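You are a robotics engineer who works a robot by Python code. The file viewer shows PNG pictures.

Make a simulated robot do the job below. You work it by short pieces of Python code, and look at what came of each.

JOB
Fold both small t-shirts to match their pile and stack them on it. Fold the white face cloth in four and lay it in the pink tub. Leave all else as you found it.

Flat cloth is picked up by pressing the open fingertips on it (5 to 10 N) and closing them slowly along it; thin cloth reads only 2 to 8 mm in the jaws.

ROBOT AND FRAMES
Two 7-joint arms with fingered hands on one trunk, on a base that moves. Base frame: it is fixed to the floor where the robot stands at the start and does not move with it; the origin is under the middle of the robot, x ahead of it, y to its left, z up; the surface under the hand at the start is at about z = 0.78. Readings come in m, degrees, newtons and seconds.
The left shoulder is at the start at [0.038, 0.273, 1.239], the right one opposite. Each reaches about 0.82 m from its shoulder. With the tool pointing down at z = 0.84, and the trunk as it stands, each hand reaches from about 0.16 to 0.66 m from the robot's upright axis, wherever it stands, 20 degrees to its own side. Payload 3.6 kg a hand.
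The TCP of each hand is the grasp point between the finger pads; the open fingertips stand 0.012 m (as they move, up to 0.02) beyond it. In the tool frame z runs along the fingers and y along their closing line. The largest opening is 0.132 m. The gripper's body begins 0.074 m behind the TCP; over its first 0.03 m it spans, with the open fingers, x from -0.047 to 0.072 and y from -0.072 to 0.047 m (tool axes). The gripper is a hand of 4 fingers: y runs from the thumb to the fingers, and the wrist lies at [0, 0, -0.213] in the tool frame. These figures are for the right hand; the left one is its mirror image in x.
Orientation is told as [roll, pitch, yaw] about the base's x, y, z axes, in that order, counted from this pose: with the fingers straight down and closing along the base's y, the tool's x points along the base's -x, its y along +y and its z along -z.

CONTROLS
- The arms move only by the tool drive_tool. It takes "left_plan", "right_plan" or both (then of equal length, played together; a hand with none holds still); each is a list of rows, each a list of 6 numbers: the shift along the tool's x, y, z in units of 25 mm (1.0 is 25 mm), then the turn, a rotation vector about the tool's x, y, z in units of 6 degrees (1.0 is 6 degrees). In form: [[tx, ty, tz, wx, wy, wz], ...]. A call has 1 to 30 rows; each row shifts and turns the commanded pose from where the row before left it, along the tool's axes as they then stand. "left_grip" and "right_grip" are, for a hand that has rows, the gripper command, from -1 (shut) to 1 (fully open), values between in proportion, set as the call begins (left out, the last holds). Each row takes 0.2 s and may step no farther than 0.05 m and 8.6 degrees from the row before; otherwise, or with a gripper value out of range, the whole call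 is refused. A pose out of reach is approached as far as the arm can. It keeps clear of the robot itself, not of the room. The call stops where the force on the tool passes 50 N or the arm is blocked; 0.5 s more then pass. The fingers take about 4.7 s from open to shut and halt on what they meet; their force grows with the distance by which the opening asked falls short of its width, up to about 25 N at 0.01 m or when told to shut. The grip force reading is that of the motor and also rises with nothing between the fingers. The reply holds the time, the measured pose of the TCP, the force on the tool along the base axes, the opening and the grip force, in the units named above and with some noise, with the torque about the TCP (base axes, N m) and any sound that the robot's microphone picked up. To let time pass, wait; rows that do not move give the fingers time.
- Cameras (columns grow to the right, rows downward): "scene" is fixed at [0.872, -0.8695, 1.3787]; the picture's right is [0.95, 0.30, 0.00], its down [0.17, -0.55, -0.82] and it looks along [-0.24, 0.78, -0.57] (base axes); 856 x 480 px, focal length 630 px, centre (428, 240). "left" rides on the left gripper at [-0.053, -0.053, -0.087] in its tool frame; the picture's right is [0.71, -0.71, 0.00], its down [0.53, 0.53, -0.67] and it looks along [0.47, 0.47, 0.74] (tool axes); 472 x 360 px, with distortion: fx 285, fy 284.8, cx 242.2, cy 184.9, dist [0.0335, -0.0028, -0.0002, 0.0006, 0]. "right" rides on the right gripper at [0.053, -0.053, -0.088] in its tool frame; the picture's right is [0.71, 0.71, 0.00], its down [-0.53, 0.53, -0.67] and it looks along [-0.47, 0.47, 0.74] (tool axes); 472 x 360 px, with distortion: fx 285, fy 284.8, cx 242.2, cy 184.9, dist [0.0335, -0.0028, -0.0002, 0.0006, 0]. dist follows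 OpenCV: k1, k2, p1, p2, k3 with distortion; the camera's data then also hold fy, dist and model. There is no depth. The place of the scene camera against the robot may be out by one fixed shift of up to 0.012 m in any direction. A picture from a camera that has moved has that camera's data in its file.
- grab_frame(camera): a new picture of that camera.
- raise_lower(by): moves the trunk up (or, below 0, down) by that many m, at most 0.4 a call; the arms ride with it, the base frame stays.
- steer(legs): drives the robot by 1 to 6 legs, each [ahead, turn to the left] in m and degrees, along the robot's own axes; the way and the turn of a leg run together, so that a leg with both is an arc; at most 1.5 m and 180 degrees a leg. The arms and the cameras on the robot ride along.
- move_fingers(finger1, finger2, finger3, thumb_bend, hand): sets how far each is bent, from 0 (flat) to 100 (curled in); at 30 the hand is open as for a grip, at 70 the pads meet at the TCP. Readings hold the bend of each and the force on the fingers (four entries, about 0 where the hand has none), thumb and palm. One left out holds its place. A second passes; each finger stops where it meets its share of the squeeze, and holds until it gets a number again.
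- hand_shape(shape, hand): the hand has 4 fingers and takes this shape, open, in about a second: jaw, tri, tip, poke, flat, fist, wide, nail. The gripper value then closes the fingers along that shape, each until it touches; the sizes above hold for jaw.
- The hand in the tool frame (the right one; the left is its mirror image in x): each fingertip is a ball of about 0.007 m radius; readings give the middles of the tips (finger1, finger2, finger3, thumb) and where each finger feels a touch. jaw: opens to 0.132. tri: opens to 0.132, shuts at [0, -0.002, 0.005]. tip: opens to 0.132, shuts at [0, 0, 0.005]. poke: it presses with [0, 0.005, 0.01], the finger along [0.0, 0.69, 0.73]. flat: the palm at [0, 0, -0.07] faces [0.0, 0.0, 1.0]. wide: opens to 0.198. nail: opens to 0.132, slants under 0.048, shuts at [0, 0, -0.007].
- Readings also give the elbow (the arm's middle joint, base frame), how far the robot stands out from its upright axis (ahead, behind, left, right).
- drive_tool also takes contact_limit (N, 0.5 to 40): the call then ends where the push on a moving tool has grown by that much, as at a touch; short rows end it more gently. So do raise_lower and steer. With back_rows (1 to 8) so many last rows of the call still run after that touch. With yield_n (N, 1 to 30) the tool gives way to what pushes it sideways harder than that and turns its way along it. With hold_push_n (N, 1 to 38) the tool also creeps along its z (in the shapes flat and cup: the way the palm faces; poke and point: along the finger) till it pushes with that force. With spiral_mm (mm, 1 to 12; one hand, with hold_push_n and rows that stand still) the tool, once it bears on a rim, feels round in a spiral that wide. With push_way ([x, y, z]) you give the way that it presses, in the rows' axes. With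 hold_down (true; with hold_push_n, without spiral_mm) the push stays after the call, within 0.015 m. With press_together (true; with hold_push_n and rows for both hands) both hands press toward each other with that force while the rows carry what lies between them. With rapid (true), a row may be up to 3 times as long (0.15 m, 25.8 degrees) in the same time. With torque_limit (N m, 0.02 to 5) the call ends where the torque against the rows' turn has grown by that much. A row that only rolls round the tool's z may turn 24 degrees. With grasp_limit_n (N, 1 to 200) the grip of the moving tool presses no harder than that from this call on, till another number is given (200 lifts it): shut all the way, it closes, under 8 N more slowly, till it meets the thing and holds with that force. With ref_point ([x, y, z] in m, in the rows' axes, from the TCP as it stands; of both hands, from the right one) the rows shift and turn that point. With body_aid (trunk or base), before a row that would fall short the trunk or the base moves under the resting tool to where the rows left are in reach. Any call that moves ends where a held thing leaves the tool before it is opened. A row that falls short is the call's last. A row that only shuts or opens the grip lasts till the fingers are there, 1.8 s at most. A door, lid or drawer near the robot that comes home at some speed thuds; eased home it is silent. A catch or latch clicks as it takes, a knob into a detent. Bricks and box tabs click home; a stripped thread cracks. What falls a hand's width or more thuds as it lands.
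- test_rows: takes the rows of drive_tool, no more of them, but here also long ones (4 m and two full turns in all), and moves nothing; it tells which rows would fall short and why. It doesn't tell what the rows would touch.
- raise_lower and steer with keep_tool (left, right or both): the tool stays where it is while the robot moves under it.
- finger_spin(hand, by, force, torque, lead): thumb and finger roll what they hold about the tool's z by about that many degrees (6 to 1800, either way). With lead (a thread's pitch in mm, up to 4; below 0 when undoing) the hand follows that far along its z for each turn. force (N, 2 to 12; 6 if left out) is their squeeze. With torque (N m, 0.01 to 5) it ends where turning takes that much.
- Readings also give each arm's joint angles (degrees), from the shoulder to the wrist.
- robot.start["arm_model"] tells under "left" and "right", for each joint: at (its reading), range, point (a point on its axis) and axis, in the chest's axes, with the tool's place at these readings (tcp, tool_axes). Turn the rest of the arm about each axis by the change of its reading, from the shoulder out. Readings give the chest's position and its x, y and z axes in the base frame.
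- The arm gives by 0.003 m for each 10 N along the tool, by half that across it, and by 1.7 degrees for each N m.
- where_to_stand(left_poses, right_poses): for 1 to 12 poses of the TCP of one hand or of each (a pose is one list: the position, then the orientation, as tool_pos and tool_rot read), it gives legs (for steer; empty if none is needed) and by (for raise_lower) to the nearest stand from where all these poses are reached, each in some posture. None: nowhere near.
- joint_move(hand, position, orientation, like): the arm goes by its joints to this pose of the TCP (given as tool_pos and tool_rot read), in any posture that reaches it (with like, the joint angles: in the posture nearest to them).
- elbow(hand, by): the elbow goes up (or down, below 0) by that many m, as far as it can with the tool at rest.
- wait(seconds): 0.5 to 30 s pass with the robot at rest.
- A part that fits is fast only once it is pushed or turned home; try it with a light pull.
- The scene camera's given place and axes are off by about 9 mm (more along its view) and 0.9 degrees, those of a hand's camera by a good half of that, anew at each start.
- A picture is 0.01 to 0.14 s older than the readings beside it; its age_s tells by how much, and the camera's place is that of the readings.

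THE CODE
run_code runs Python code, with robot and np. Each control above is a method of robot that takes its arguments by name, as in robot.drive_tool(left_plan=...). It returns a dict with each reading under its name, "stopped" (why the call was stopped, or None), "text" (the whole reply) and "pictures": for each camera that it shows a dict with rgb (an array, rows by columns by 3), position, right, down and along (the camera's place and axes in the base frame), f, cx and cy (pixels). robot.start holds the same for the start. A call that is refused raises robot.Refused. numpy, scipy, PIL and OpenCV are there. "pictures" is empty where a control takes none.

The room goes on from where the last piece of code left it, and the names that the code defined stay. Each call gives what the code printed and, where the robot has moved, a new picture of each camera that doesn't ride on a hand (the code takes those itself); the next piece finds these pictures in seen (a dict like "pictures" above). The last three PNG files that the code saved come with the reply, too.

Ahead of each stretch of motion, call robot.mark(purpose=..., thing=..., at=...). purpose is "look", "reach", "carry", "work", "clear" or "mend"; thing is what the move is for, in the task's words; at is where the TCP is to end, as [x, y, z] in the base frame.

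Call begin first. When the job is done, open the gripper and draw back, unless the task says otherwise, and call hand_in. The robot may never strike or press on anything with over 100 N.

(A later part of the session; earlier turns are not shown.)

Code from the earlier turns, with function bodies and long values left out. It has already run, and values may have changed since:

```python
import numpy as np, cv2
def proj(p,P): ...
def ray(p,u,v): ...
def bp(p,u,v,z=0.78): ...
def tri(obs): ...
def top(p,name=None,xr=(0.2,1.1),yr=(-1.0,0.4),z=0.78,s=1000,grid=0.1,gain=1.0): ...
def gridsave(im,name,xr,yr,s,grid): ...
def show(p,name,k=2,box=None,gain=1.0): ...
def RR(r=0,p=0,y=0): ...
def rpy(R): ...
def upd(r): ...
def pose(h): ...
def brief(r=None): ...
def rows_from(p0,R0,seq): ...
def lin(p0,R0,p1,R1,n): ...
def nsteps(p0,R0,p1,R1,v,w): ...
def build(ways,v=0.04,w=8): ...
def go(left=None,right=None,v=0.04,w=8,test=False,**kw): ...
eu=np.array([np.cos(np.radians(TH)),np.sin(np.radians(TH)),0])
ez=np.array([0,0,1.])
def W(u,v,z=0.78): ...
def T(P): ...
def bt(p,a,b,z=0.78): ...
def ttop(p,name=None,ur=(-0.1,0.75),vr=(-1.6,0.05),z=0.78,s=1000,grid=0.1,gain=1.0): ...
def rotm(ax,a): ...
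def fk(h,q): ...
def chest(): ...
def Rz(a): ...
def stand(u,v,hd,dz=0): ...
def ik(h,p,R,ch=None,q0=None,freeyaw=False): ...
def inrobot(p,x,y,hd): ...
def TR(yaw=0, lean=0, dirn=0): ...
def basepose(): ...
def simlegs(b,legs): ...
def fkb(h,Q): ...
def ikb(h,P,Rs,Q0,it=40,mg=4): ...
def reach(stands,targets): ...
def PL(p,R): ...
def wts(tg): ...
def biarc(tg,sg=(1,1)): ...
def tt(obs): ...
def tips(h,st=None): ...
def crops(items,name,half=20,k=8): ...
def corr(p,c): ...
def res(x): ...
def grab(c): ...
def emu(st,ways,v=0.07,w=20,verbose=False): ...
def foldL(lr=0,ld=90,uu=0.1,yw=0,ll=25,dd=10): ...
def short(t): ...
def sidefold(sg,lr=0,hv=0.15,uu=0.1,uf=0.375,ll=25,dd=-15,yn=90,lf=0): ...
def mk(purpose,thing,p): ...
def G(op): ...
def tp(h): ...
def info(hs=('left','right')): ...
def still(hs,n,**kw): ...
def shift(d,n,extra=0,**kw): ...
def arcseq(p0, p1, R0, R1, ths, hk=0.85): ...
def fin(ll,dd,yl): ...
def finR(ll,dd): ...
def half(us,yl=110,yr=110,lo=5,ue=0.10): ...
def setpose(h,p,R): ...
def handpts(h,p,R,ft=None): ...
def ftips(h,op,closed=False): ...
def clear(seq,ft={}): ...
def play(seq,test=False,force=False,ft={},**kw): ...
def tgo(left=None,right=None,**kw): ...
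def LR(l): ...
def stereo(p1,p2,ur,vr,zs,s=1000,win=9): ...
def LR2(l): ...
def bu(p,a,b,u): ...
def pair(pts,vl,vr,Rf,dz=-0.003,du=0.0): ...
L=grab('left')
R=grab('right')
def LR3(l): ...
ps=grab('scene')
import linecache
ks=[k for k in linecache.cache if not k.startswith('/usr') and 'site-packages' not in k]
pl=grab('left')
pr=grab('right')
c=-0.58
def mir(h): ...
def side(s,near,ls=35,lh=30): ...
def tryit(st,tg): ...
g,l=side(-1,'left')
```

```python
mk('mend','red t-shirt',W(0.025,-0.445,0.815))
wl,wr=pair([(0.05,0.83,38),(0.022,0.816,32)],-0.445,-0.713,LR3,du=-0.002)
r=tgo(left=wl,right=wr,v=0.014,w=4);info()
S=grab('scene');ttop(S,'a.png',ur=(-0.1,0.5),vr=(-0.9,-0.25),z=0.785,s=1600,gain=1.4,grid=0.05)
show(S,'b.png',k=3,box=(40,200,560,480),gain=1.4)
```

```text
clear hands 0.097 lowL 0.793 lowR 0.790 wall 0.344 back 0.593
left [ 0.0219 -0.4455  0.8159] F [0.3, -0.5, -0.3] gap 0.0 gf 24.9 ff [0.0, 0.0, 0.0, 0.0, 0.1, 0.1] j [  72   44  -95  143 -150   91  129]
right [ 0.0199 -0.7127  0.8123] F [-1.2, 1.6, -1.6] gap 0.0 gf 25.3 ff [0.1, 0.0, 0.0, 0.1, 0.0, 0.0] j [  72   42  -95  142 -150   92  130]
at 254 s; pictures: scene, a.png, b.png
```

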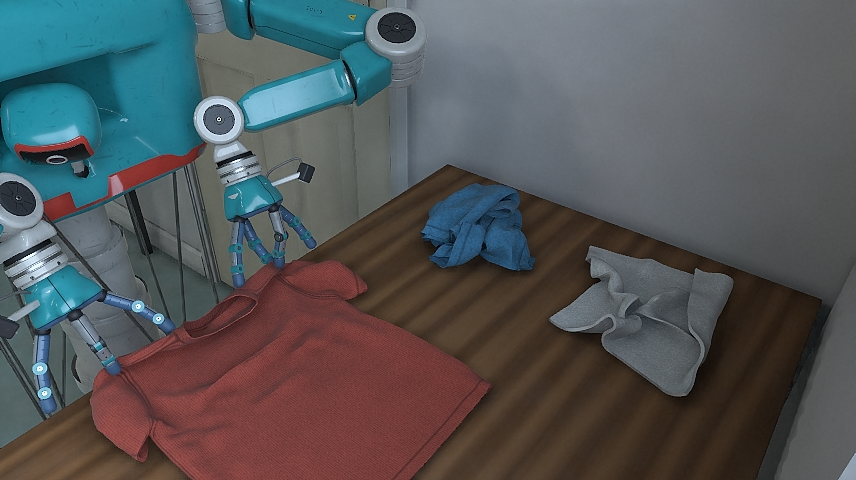

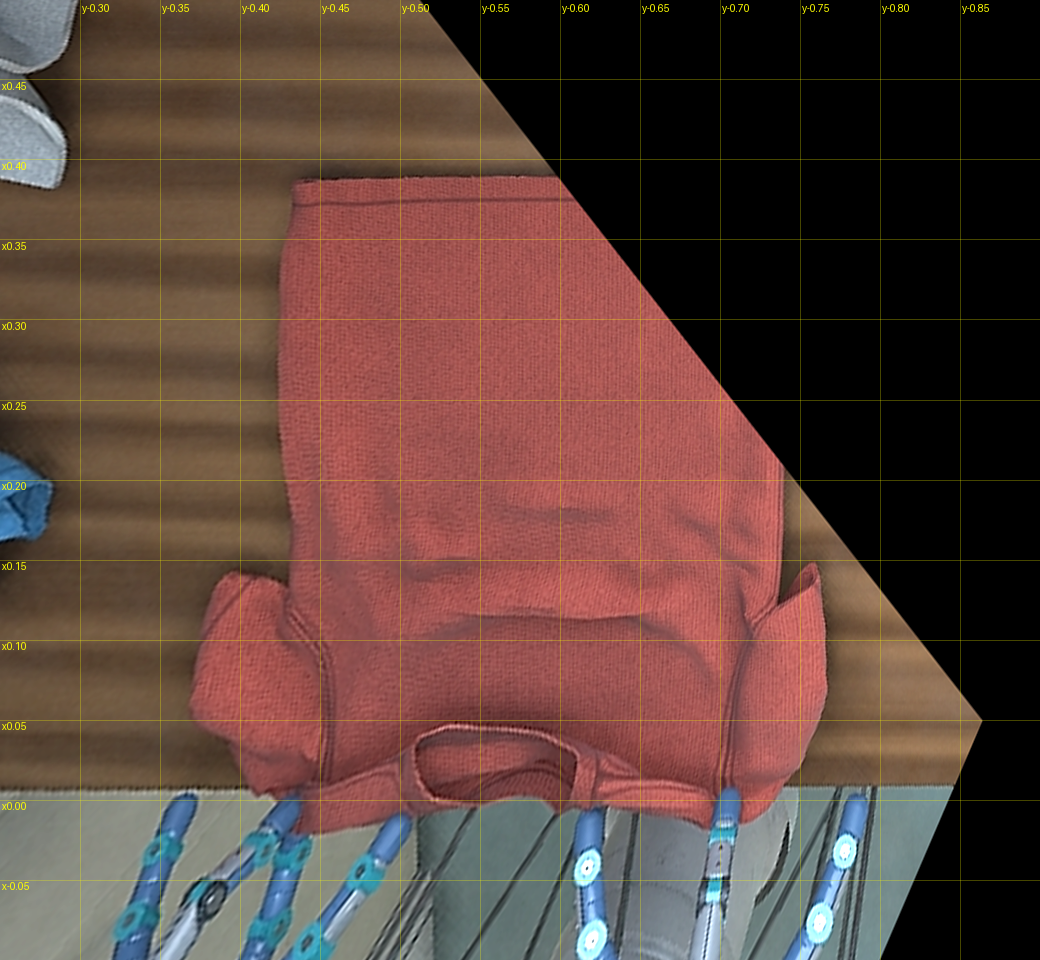

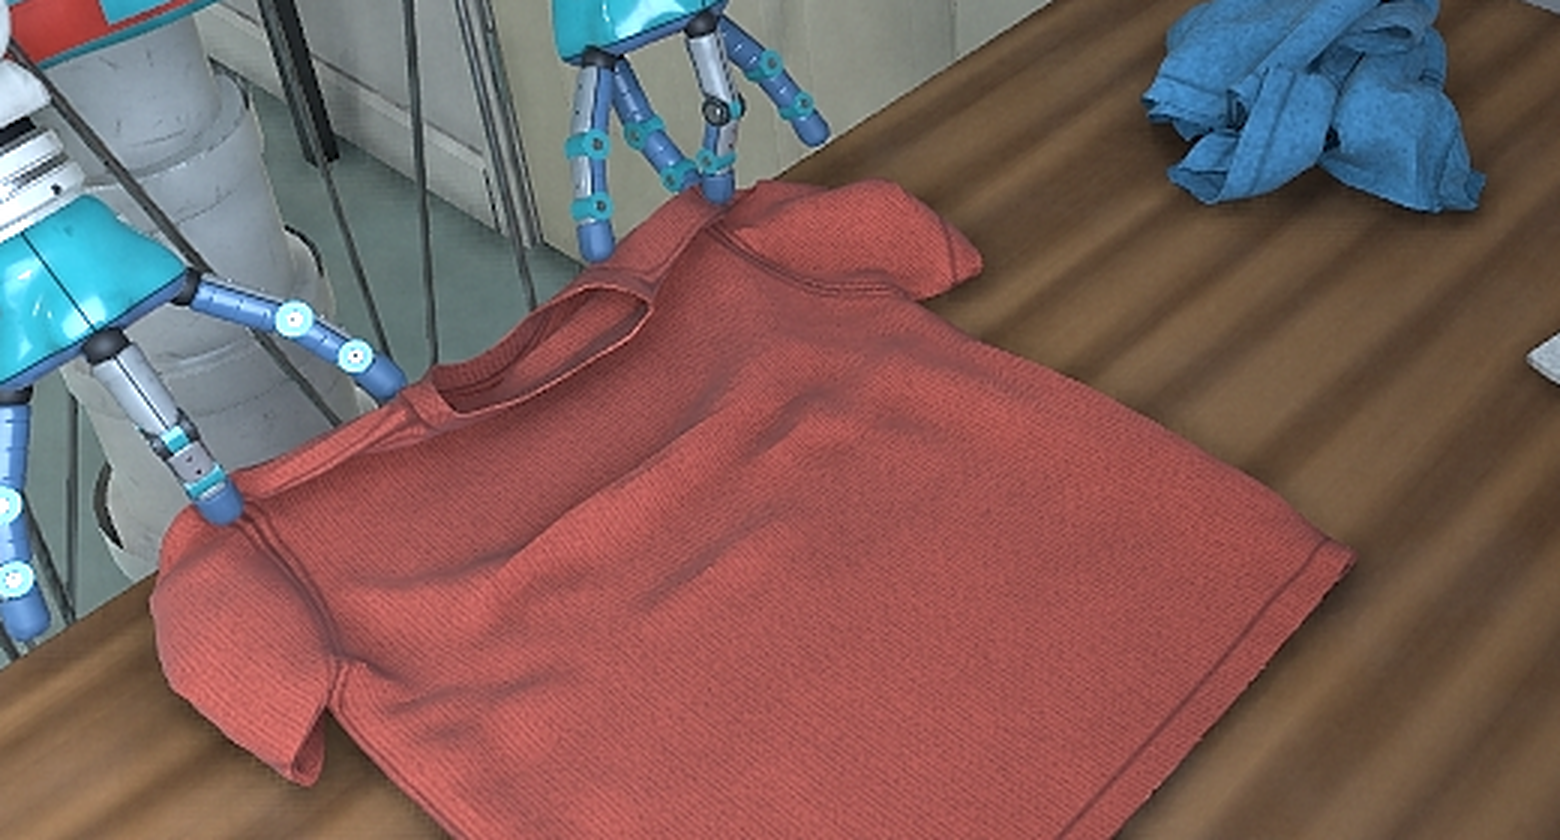

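```python
mk('clear','red t-shirt',W(0.0,-0.445,0.90))
r=still(['left','right'],3,left_grip=G(0.026),right_grip=G(0.026))
wl,wr=pair([(0.0,0.825,32),(-0.005,0.86,28),(0.03,0.93,15)],-0.445,-0.713,LR3,du=-0.002)
r=tgo(left=wl,right=wr,v=[0.012,0.02,0.035],w=6);info()
S=grab('scene');ttop(S,'a.png',ur=(-0.1,0.5),vr=(-0.9,-0.25),z=0.785,s=1600,gain=1.4,grid=0.05)
L=grab('left');R=grab('right');show(L,'b.png');show(R,'c.png')
```

```text
clear hands 0.072 lowL 0.795 lowR 0.792 wall 0.344 back 0.612
Traceback (most recent call last):
  File "code83", line 4, in <module>
    r=tgo(left=wl,right=wr,v=[0.012,0.02,0.035],w=6);info()
  File "code53", line 44, in tgo
    if 'every row' not in t['text']: raise Exception(t['text'])
                                     ^^^^^^^^^^^^^^^^^^^^^^^^^^
Exception: left hand would fall short: row 2, 3, 4, 5 (row 2: joint 4, 7 at its end (1 is at the shoulder); short by 0.006 m and 0.0 degrees; another posture of the arm reaches the last pose; with body_aid the robot looks for a place from which the rows are in reach)
right hand would fall short: row 2, 4, 5 (row 2: joint 4 at its end (1 is at the shoulder); short by 0.006 m and 0.0 degrees; another posture of the arm reaches the last pose; with body_aid the robot looks for a place from which the rows are in reach)
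left fingertips at the last pose, as now bent (base frame): [[0.468, -0.13, 0.923], [0.433, -0.218, 0.92], [0.432, -0.31, 0.947], [0.471, -0.225, 0.929]]
right fingertips at the last pose, as now bent (base frame): [[0.306, -0.554, 0.924], [0.34, -0.461, 0.918], [0.398, -0.392, 0.944], [0.373, -0.481, 0.927]]
at 255 s; pictures: scene
```

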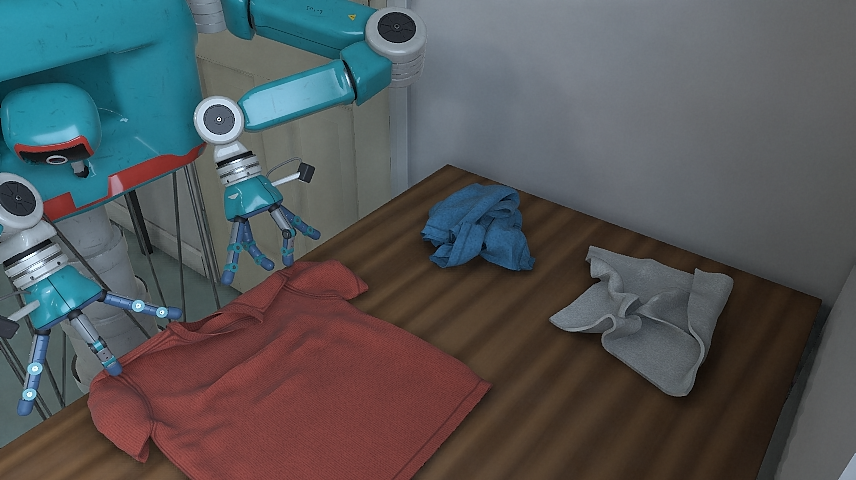

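```python
S=grab('scene');ttop(S,'a.png',ur=(-0.1,0.5),vr=(-0.9,-0.25),z=0.785,s=1600,gain=1.4,grid=0.05)
show(S,'b.png',k=5,box=(70,240,390,480),gain=1.4)
R=grab('right');show(R,'c.png')
```

```text
at 255 s; pictures: a.png, b.png, c.png
```

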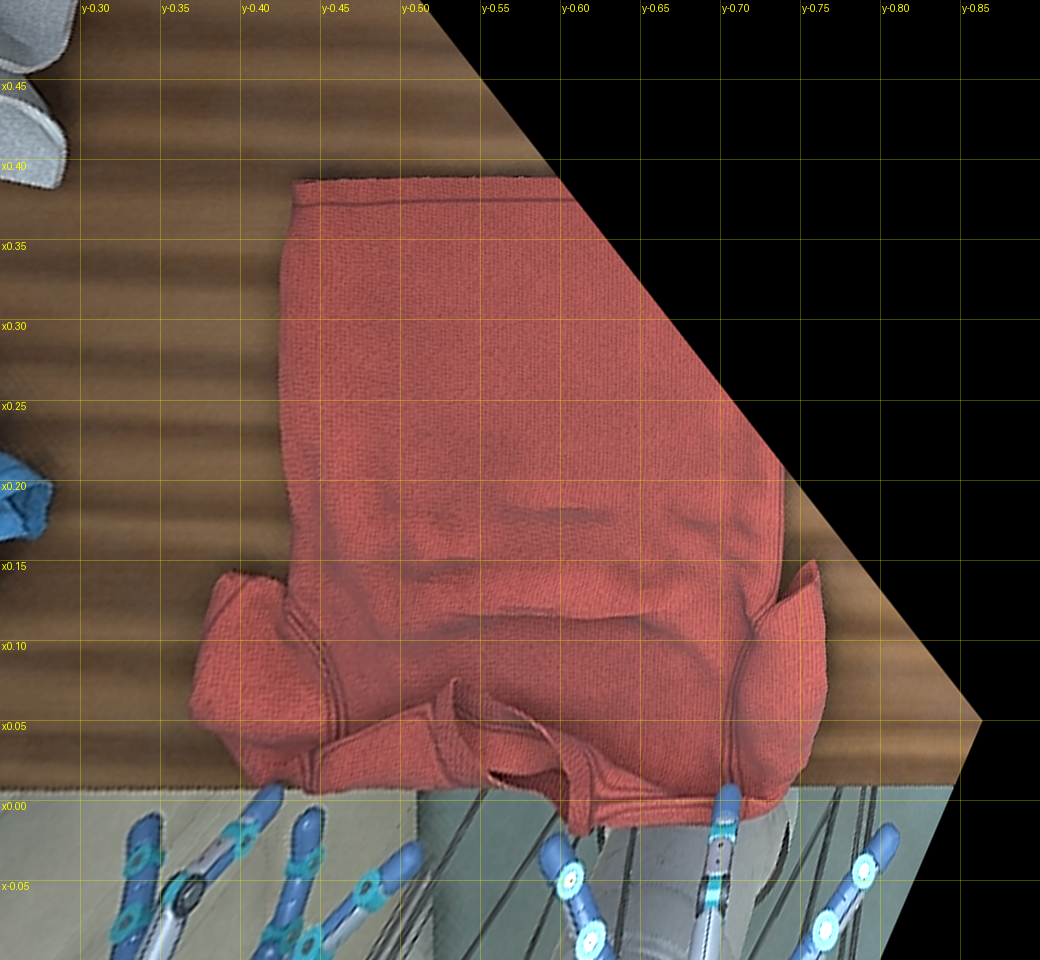

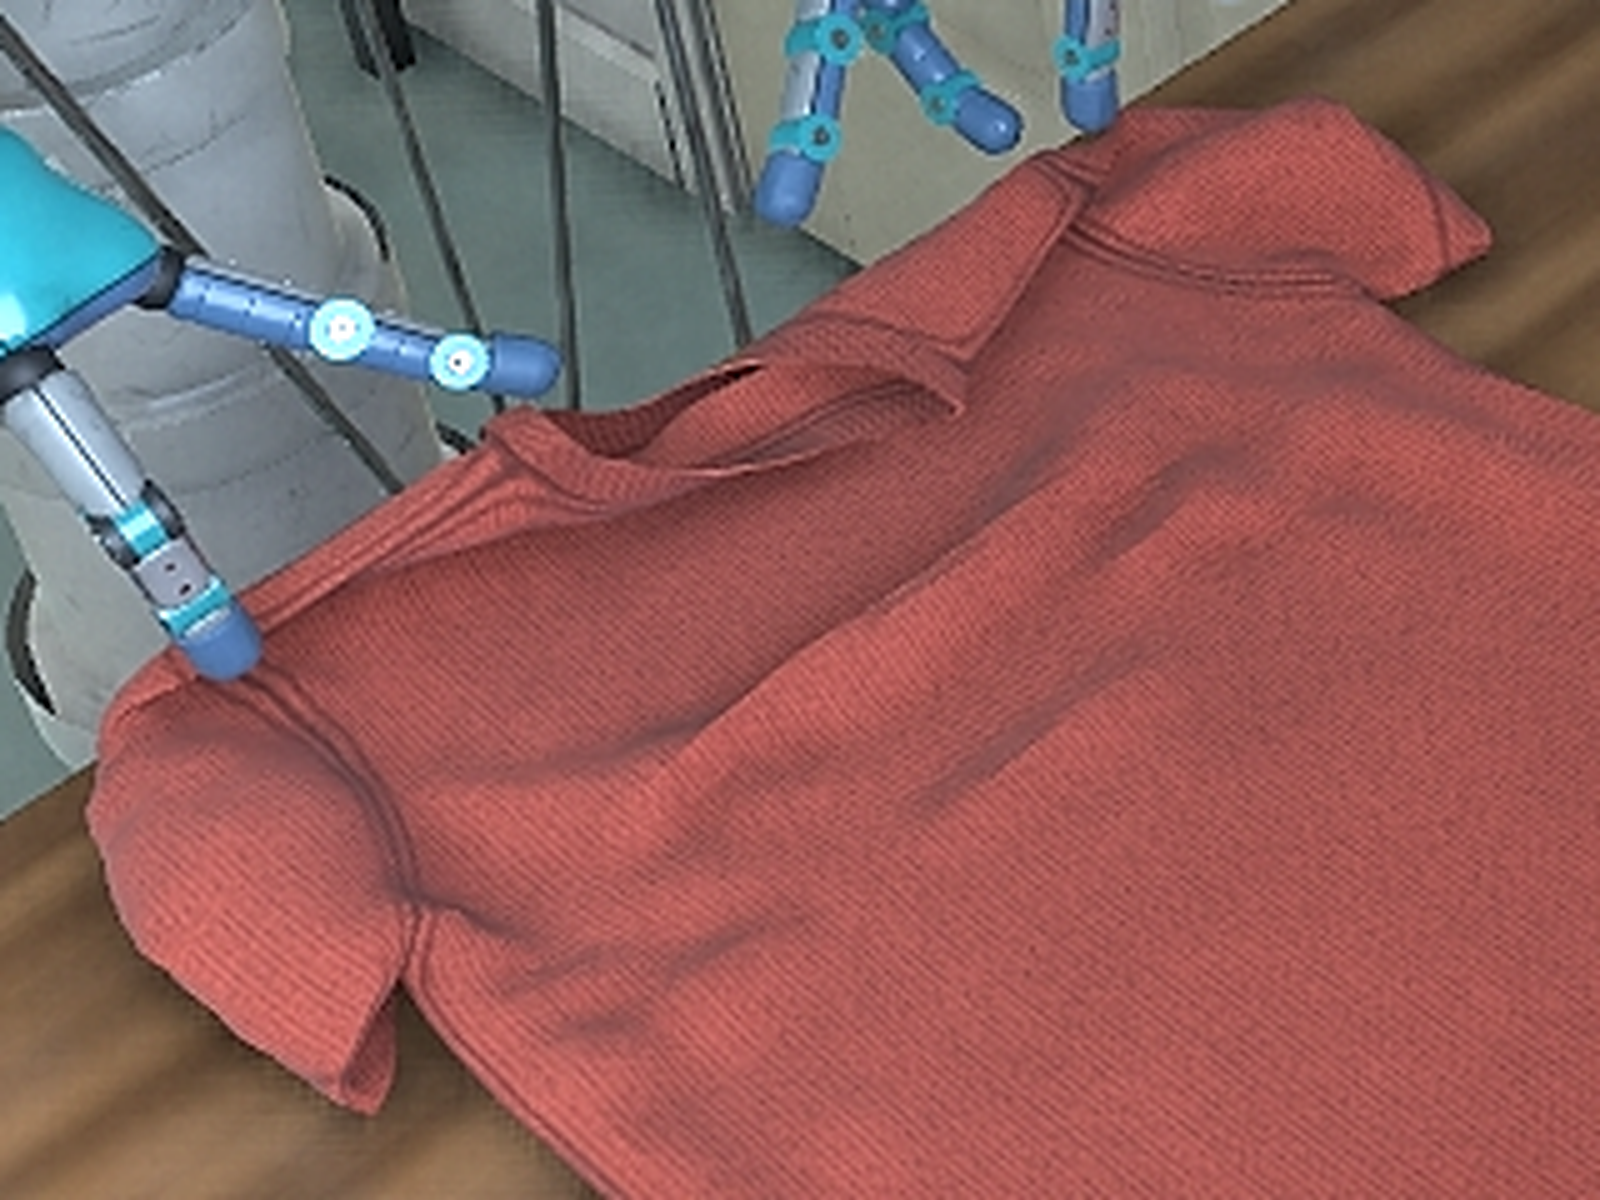

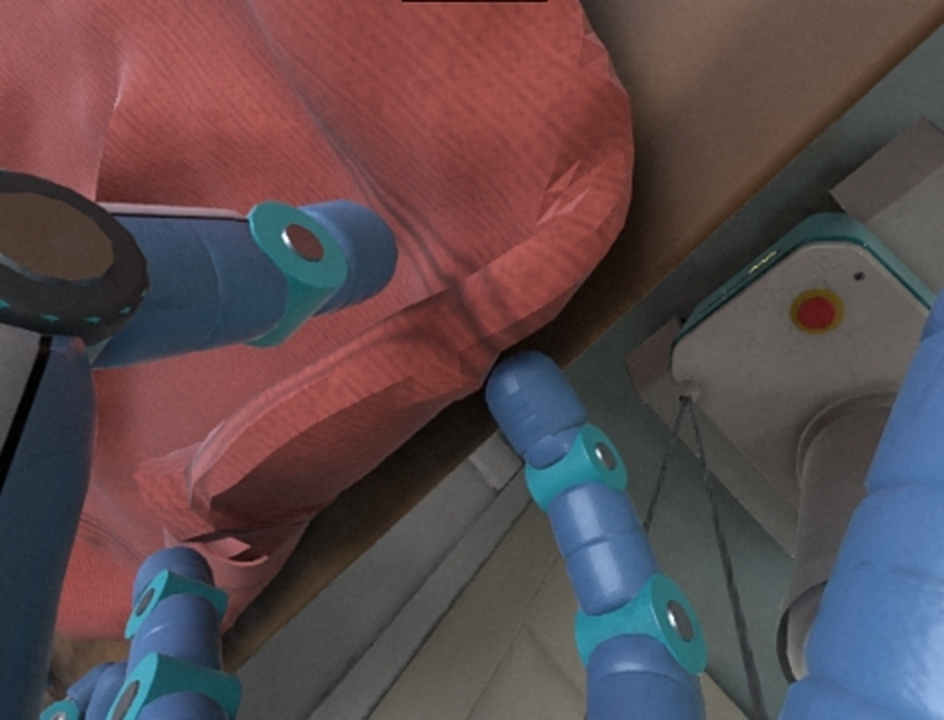

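```python
mk('mend','red t-shirt',W(-0.02,-0.585,0.797))
wl=[(W(0.04,-0.43,0.86),TR(105,25,-5)),(W(0.12,-0.39,0.92),TR(125,12,-5)),(W(0.17,-0.38,0.93),TR(140,8,-5))]
wr=[(W(0.035,-0.705,0.855),TR(82,24,5)),(W(0.085,-0.60,0.84),TR(88,5,0)),(W(0.092,-0.583,0.803),TR(90,0,0))]
r=tgo(left=wl,right=wr,v=[0.025,0.035,0.018],w=7,right_grip=-1);info()
print(T(tips('right')[0]),T(tips('right')[1]),T(tips('right')[2]))
S=grab('scene');show(S,'b.png',k=5,box=(70,240,390,480),gain=1.4)
L=grab('left');show(L,'c.png')
```

```text
clear hands 0.074 lowL 0.802 lowR 0.790 wall 0.271 back 0.442
left [ 0.17   -0.3807  0.9302] F [-0.2, 0.2, 0.3] gap 0.0275 gf 0.1 ff [0.1, 0.0, 0.0, 0.0, 0.0, 0.0] j [ 86  59 -75 107 -92  82 117]
right [ 0.091  -0.5828  0.8032] F [-0.2, 0.3, 0.1] gap 0.0 gf 2.8 ff [0.0, 0.0, 0.0, 0.0, 0.0, 0.0] j [  82   21  -82   92 -100   80   87]
[ 0.09056615 -0.66794621  0.80235147] [ 0.0867663  -0.58205157  0.7982014 ] [ 0.09086716 -0.49634821  0.80485097]
at 258 s; pictures: scene, b.png, c.png
```

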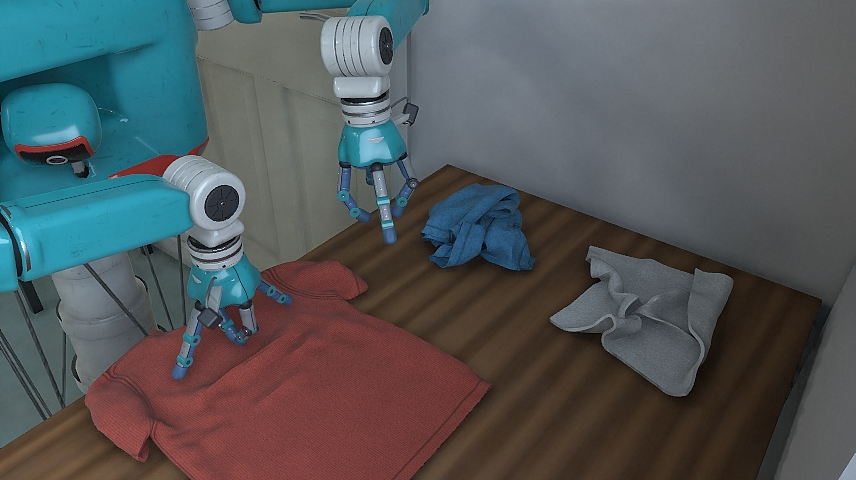

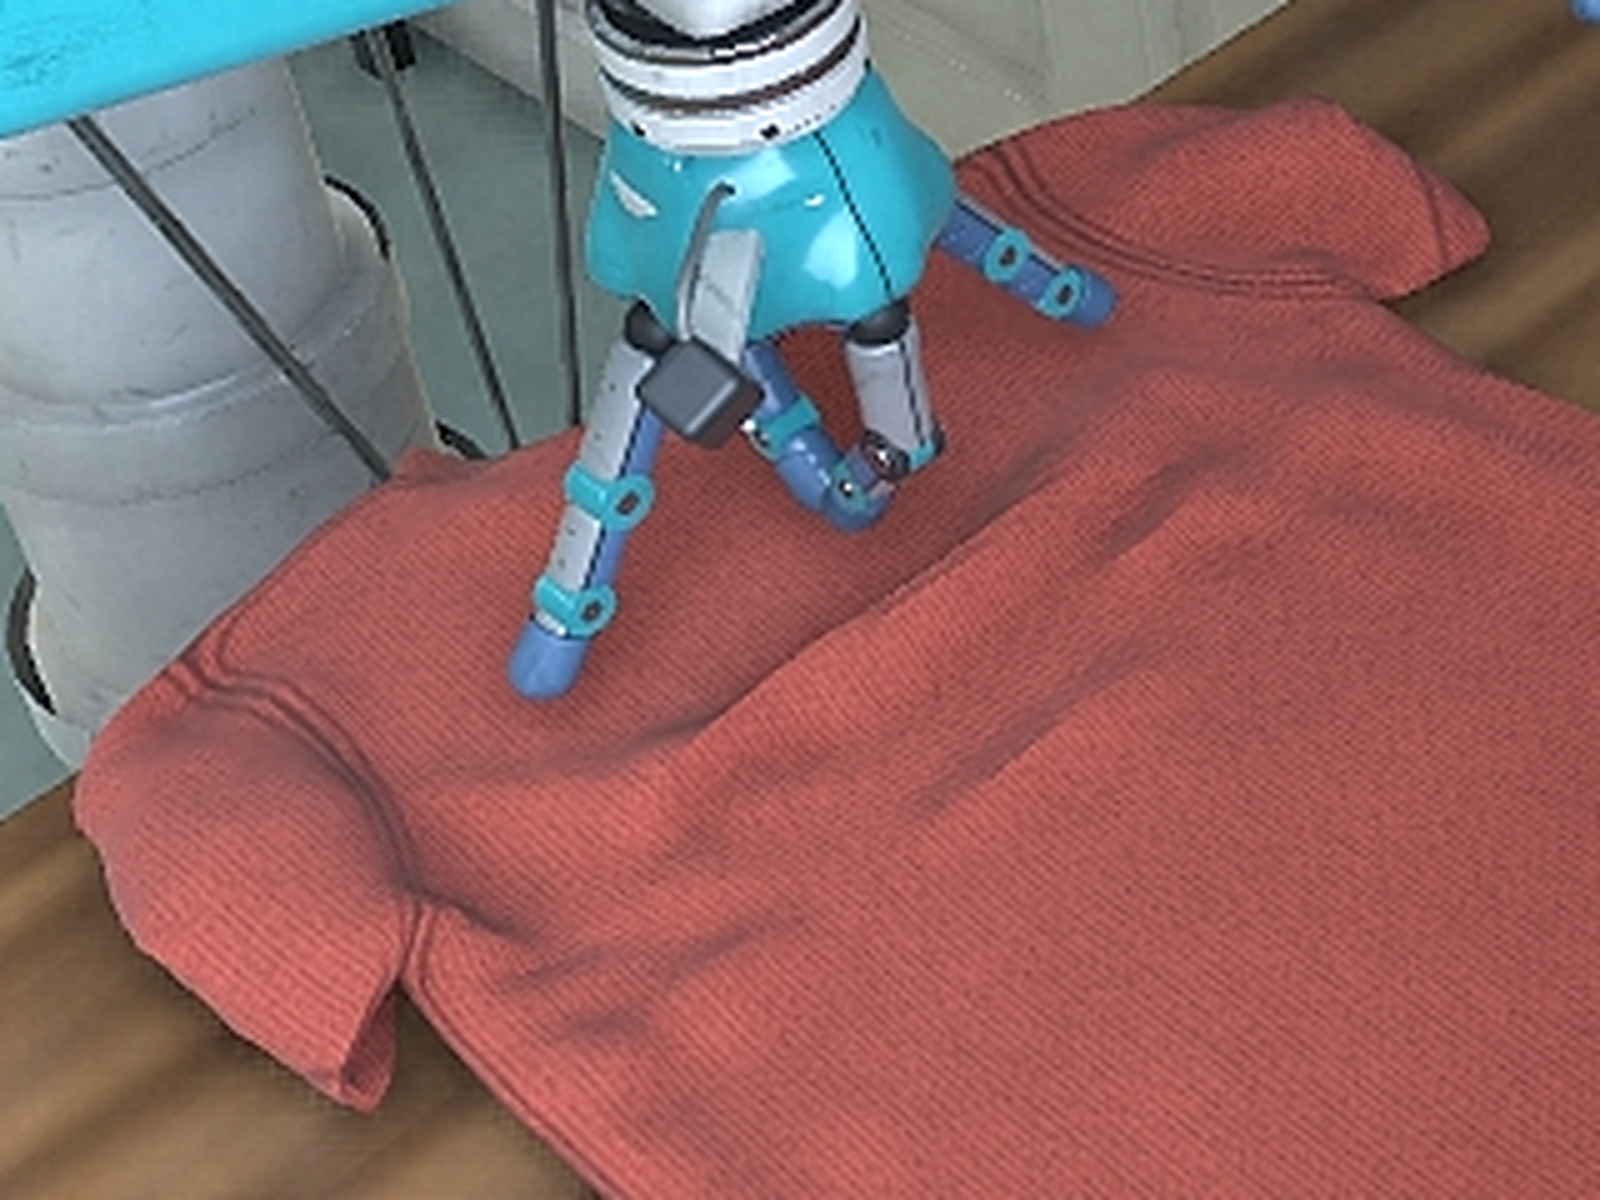

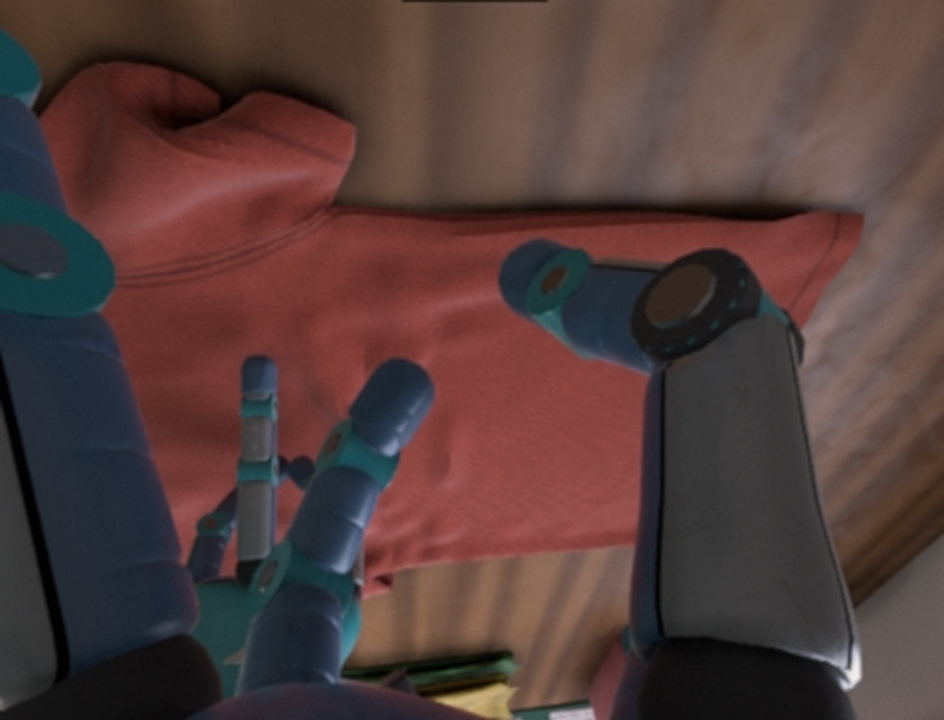

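```python
R=grab('right');show(R,'c.png')
ttop(L,'a.png',ur=(-0.1,0.5),vr=(-0.9,-0.25),z=0.783,s=1600,gain=1.4,grid=0.05)
ttop(S,'b.png',ur=(-0.1,0.5),vr=(-0.9,-0.25),z=0.785,s=1600,gain=1.4,grid=0.05)
c=-0.583
for st in [(-0.18,c,-5),(-0.18,c,-10),(-0.18,c+0.008,-10),(-0.18,c+0.012,-14)]:
    g=[('left',W(0.115,c-0.165,0.795),TR(0)),('right',W(0.385,c-0.14,0.795),TR(0,6,0))]
    print('R',st,tryit(st+(-0.096,),g))
for st in [(-0.18,c,5),(-0.18,c,10),(-0.18,c-0.008,10),(-0.18,c-0.012,14)]:
    g=[('right',W(0.115,c+0.185,0.795),TR(0)),('left',W(0.385,c+0.14,0.795),TR(180,6,0))]
    print('L',st,tryit(st+(-0.096,),g))
```

```text
R (-0.18, -0.583, -5) (9 rows) every row is in reach
R (-0.18, -0.583, -10) (9 rows) every row is in reach
R (-0.18, -0.575, -10) (9 rows) every row is in reach
R (-0.18, -0.571, -14) (9 rows) every row is in reach
L (-0.18, -0.583, 5) (7 rows) right : row 5, 6, 7 (row 5: BODY; short by 0.034 m and 17.0 degrees 
L (-0.18, -0.583, 10) (8 rows) right : row 6, 7, 8 (row 6: BODY; short by 0.027 m and 15.0 degrees
L (-0.18, -0.591, 10) (8 rows) right : row 6, 7, 8 (row 6: BODY; short by 0.029 m and 16.0 degrees
L (-0.18, -0.595, 14) (8 rows) right : row 6, 7, 8 (row 6: joint 6, 7 at its end (1 is at the shoulder); short by 0.025 m and 17.0 degrees
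at 258 s; pictures: scene, c.png, a.png, b.png
```

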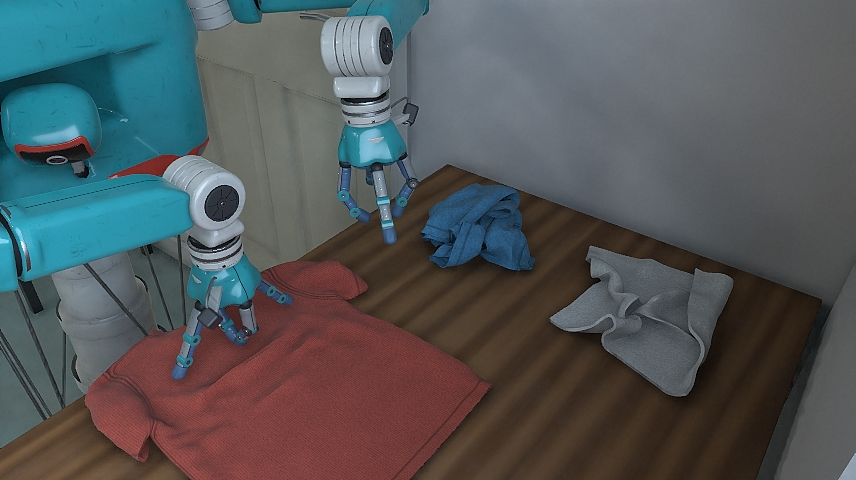

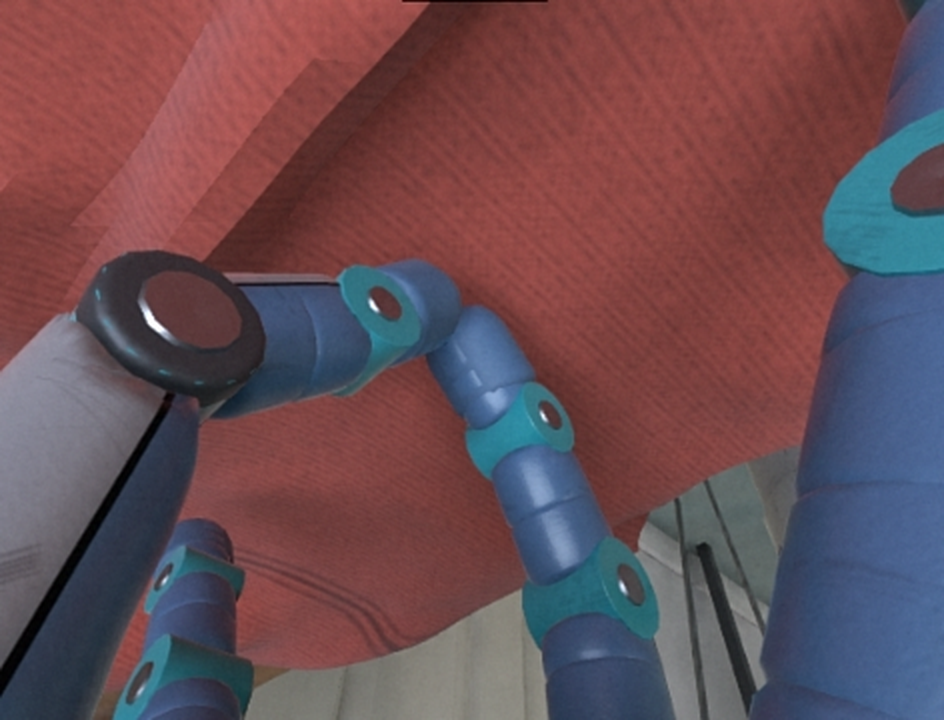

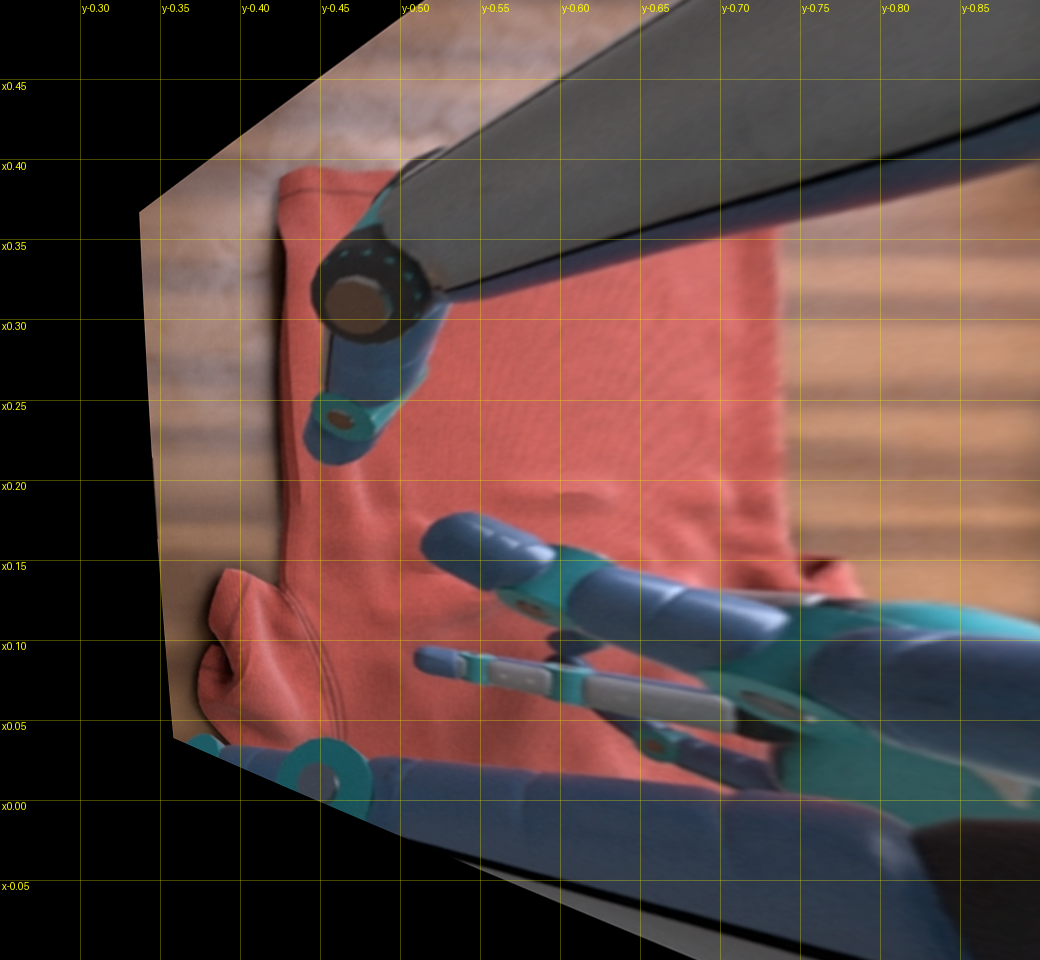

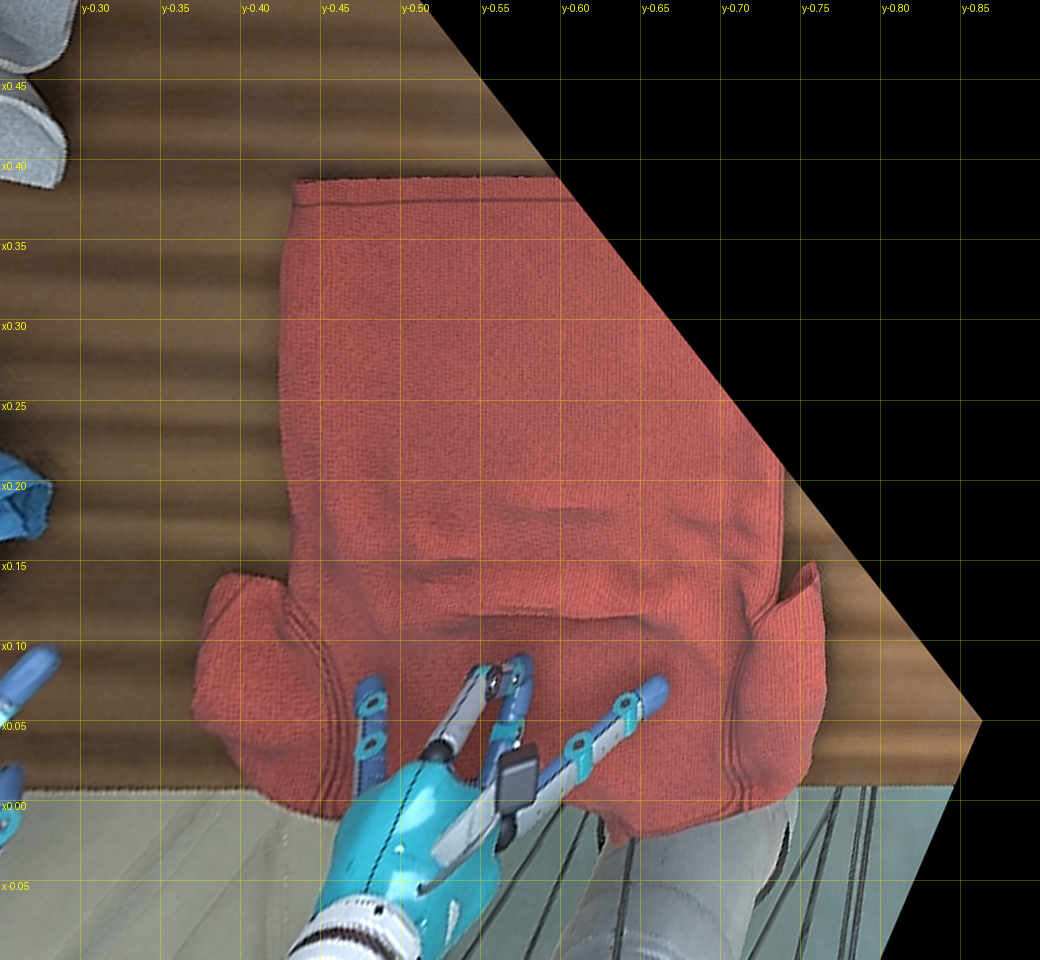

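```python
for yl in [180,0]:
  for st in [(-0.18,c,5),(-0.18,c,10),(-0.18,c-0.008,10),(-0.18,c+0.01,10)]:
    g=[('right',W(0.115,c+0.18,0.795),TR(180)),('left',W(0.385,c+0.14,0.795),TR(yl,6,0))]
    print('L',yl,st,tryit(st+(-0.096,),g))
for st in [(-0.18,c+0.01,-10),(-0.18,c+0.02,-15),(-0.18,c+0.02,-20)]:
    l=[('right',W(0.115,c+0.0,0.81),TR(180,38,90)),('left',W(0.385,c+0.045,0.81),TR(180,35,75))]
    print('land',st,tryit(st+(-0.096,),l))
for st in [(-0.18,c+0.02,-12),(-0.18,c+0.03,-15)]:
    g=[('left',W(0.115,c-0.165,0.795),TR(0)),('right',W(0.385,c-0.14,0.795),TR(0,6,0))]
    print('R',st,tryit(st+(-0.096,),g))
```

```text
L 180 (-0.18, -0.583, 5) (7 rows) right : row 5, 6, 7 (row 5: BODY; short by 0.013 m and 6.0 degrees 
L 180 (-0.18, -0.583, 10) (6 rows) every row is in reach
L 180 (-0.18, -0.591, 10) (6 rows) every row is in reach
L 180 (-0.18, -0.573, 10) (6 rows) every row is in reach
L 0 (-0.18, -0.583, 5) (10 rows) right : row 8, 9, 10 (row 8: BODY; short by 0.014 m and 7.0 degrees 
L 0 (-0.18, -0.583, 10) (10 rows) every row is in reach
L 0 (-0.18, -0.591, 10) (10 rows) every row is in reach
L 0 (-0.18, -0.573, 10) (10 rows) every row is in reach
land (-0.18, -0.573, -10) (8 rows) every row is in reach
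land (-0.18, -0.563, -15) (8 rows) every row is in reach
land (-0.18, -0.563, -20) (8 rows) every row is in reach
R (-0.18, -0.563, -12) (9 rows) every row is in reach
R (-0.18, -0.5529999999999999, -15) (9 rows) every row is in reach
at 258 s; pictures: scene
```

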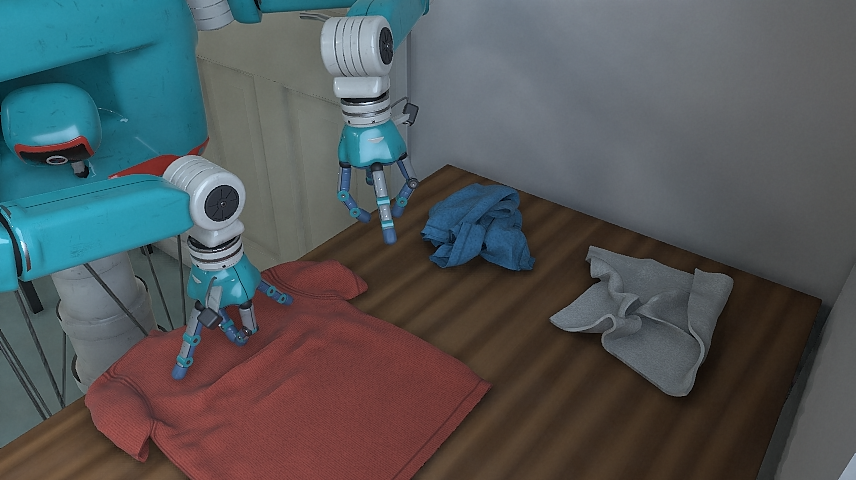

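```python
mk('mend','red t-shirt',W(0.13,-0.583,0.792))
wl=[(W(0.235,-0.49,0.86),TR(165,2,0)),(W(0.24,-0.50,0.803),TR(170))]
wr=[(W(0.091,-0.583,0.803),None),(W(0.091,-0.583,0.799),None)]
t=go(left=wl+[(W(0.28,-0.50,0.795),None)],right=wr+[(W(0.131,-0.583,0.792),None)],test=True)
if 'every row' in t['text']:
    r=go(left=wl,right=wr,v=[0.035,0.02],left_grip=G(0.06))
    r=still(['left','right'],5,hold_push_n=4);info()
    r=shift({'left':0.04*eu,'right':0.04*eu},6,hold_push_n=4);info()
S=grab('scene');ttop(S,'a.png',ur=(-0.1,0.5),vr=(-0.9,-0.25),z=0.785,s=1600,gain=1.4,grid=0.05)
```

```text
clear hands 0.034 lowL 0.782 lowR 0.780 wall 0.282 back 0.314
every row is in reach
left fingertips at the last pose, as now bent (base frame): [[0.587, -0.312, 0.8], [0.656, -0.376, 0.789], [0.744, -0.404, 0.798], [0.676, -0.341, 0.789]]
right fingertips at the last pose, as now bent (base frame): [[0.468, -0.465, 0.792], [0.494, -0.384, 0.788], [0.527, -0.306, 0.794], [0.503, -0.388, 0.788]]
left [ 0.24   -0.4993  0.7958] F [0.1, -0.1, 3.3] gap 0.0611 gf 0.1 ff [0.0, 0.0, 0.1, 0.1, 0.0, 0.1] j [ 81  23 -80  61 -94  78 134]
right [ 0.0917 -0.583   0.7919] F [0.2, 0.2, 0.0] gap 0.0 gf 24.7 ff [0.0, 0.0, 0.0, 0.0, 0.0, 0.0] j [  81   20  -83   91 -101   79   87]
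left [ 0.2798 -0.4991  0.7953] F [-1.2, 0.5, 2.9] gap 0.0605 gf 0.0 ff [0.0, 0.1, 0.0, 0.0, 0.1, 0.1] j [ 83  15 -79  40 -92  79 121]
right [ 0.1311 -0.5828  0.7901] F [-0.5, 0.5, 2.5] gap 0.0 gf 24.6 ff [0.0, 0.0, 0.0, 0.0, 0.0, 0.0] j [ 81  19 -82  81 -99  79  79]
at 263 s; pictures: scene, a.png
```

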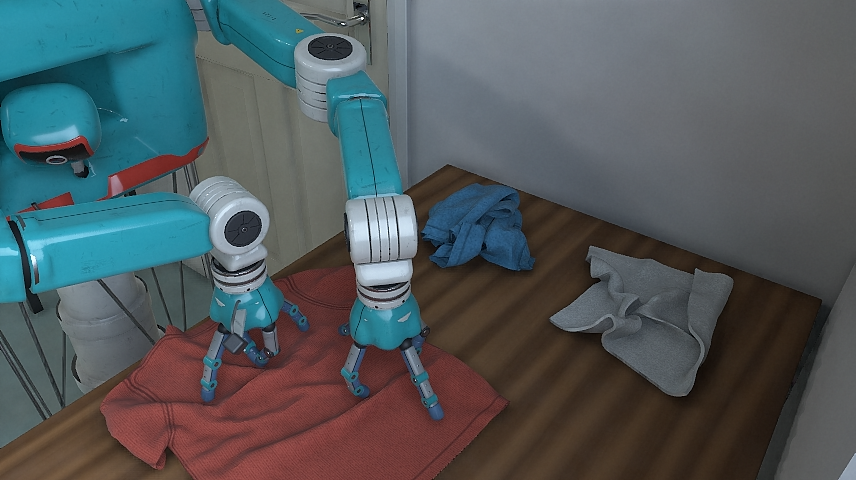

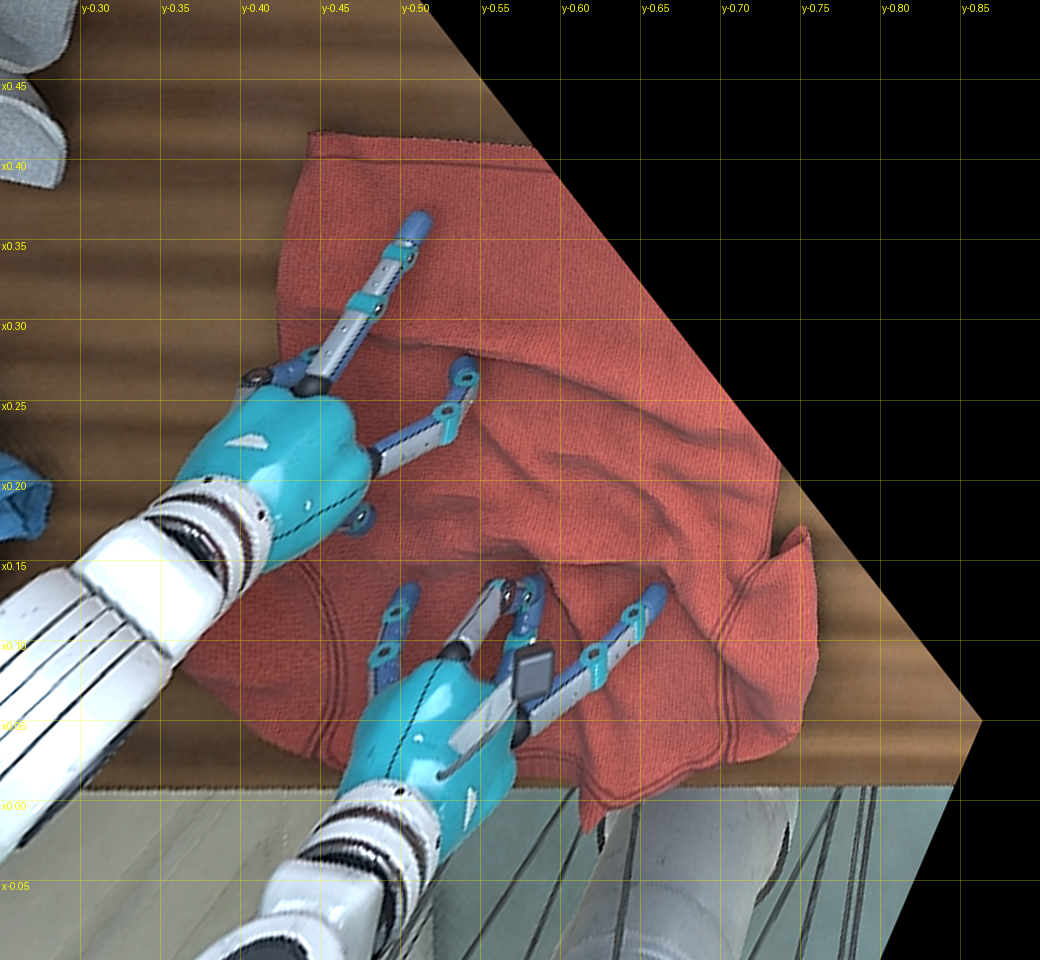

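```python
mk('reach','red t-shirt',W(0.375,-0.445,0.80))
wl=[(W(0.275,-0.495,0.83),None),(W(0.245,-0.53,0.90),TR(170,4,0))]
wr=[(W(0.125,-0.583,0.825),TR(92)),(W(0.02,-0.60,0.90),TR(130))]
r=tgo(left=wl,right=wr,v=[0.02,0.035],w=10,left_grip=G(0.028),right_grip=G(0.04))
r=upd(robot.steer(legs=[[0.123,10]]));print(r['stopped'],basepose());info()
S=grab('scene');ttop(S,'a.png',ur=(-0.1,0.5),vr=(-0.9,-0.25),z=0.785,s=1600,gain=1.4,grid=0.05)
L=grab('left');R=grab('right');show(L,'b.png');show(R,'c.png')
```

```text
clear hands 0.036 lowL 0.789 lowR 0.784 wall 0.403 back 0.315
Traceback (most recent call last):
  File "code53", line 45, in tgo
    return go(left=left,right=right,**kw)
  File "code3", line 52, in go
    return play(build(ways,v,w),test,**kw)
  File "code53", line 36, in play
    return _play(seq,test,**kw)
  File "code3", line 47, in play
    r=upd(robot.drive_tool(**{h+'_plan':rows[h][i:i+30] for h in rows},**kw))
          ~~~~~~~~~~~~~~~~^^^^^^^^^^^^^^^^^^^^^^^^^^^^^^^^^^^^^^^^^^^^^^^^^^
Refused: row 3 steps farther than a row can; nothing moved
at 263 s; pictures: scene
```

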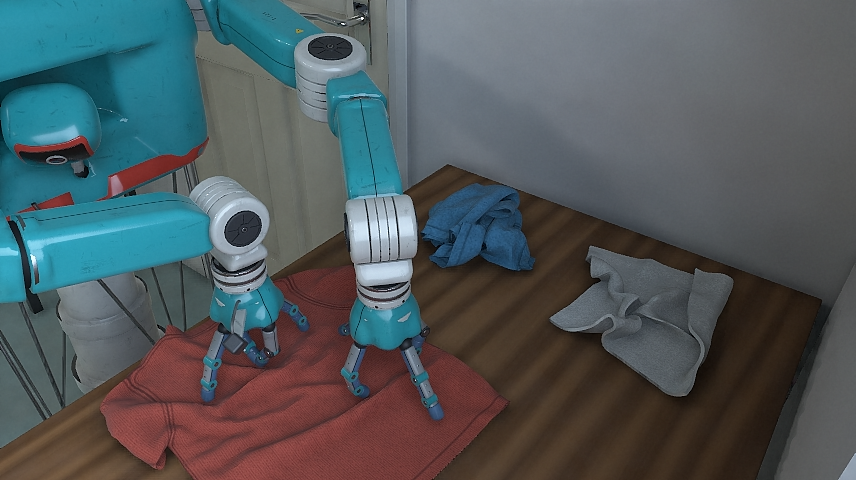

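```python
wl=[(W(0.275,-0.495,0.83),None),(W(0.245,-0.53,0.90),TR(170,4,0))]
wr=[(W(0.125,-0.583,0.825),TR(94)),(W(0.02,-0.60,0.90),TR(134))]
r=tgo(left=wl,right=wr,v=[0.02,0.035],w=8.2,right_grip=G(0.04))
r=upd(robot.steer(legs=[[0.123,10]]));print(r['stopped'],basepose());info()
S=grab('scene');ttop(S,'a.png',ur=(-0.1,0.5),vr=(-0.9,-0.25),z=0.785,s=1600,gain=1.4,grid=0.05)
L=grab('left');R=grab('right');show(L,'b.png');show(R,'c.png')
```

```text
clear hands 0.036 lowL 0.789 lowR 0.784 wall 0.403 back 0.315
None [-0.18790133 -0.57687778  9.7       ]
left [ 0.3502 -0.432   0.8984] F [-0.1, 0.0, 0.1] gap 0.0605 gf 0.1 ff [0.0, 0.0, 0.0, 0.0, 0.1, 0.0] j [ 91  24 -77  66 -92  84 139]
right [ 0.1416 -0.5395  0.8978] F [-0.1, 0.4, -0.1] gap 0.04 gf 0.1 ff [0.0, 0.0, 0.0, 0.0, 0.0, 0.0] j [ 90  28 -76 113 -91  87  58]
at 267 s; pictures: scene, a.png, b.png, c.png
```

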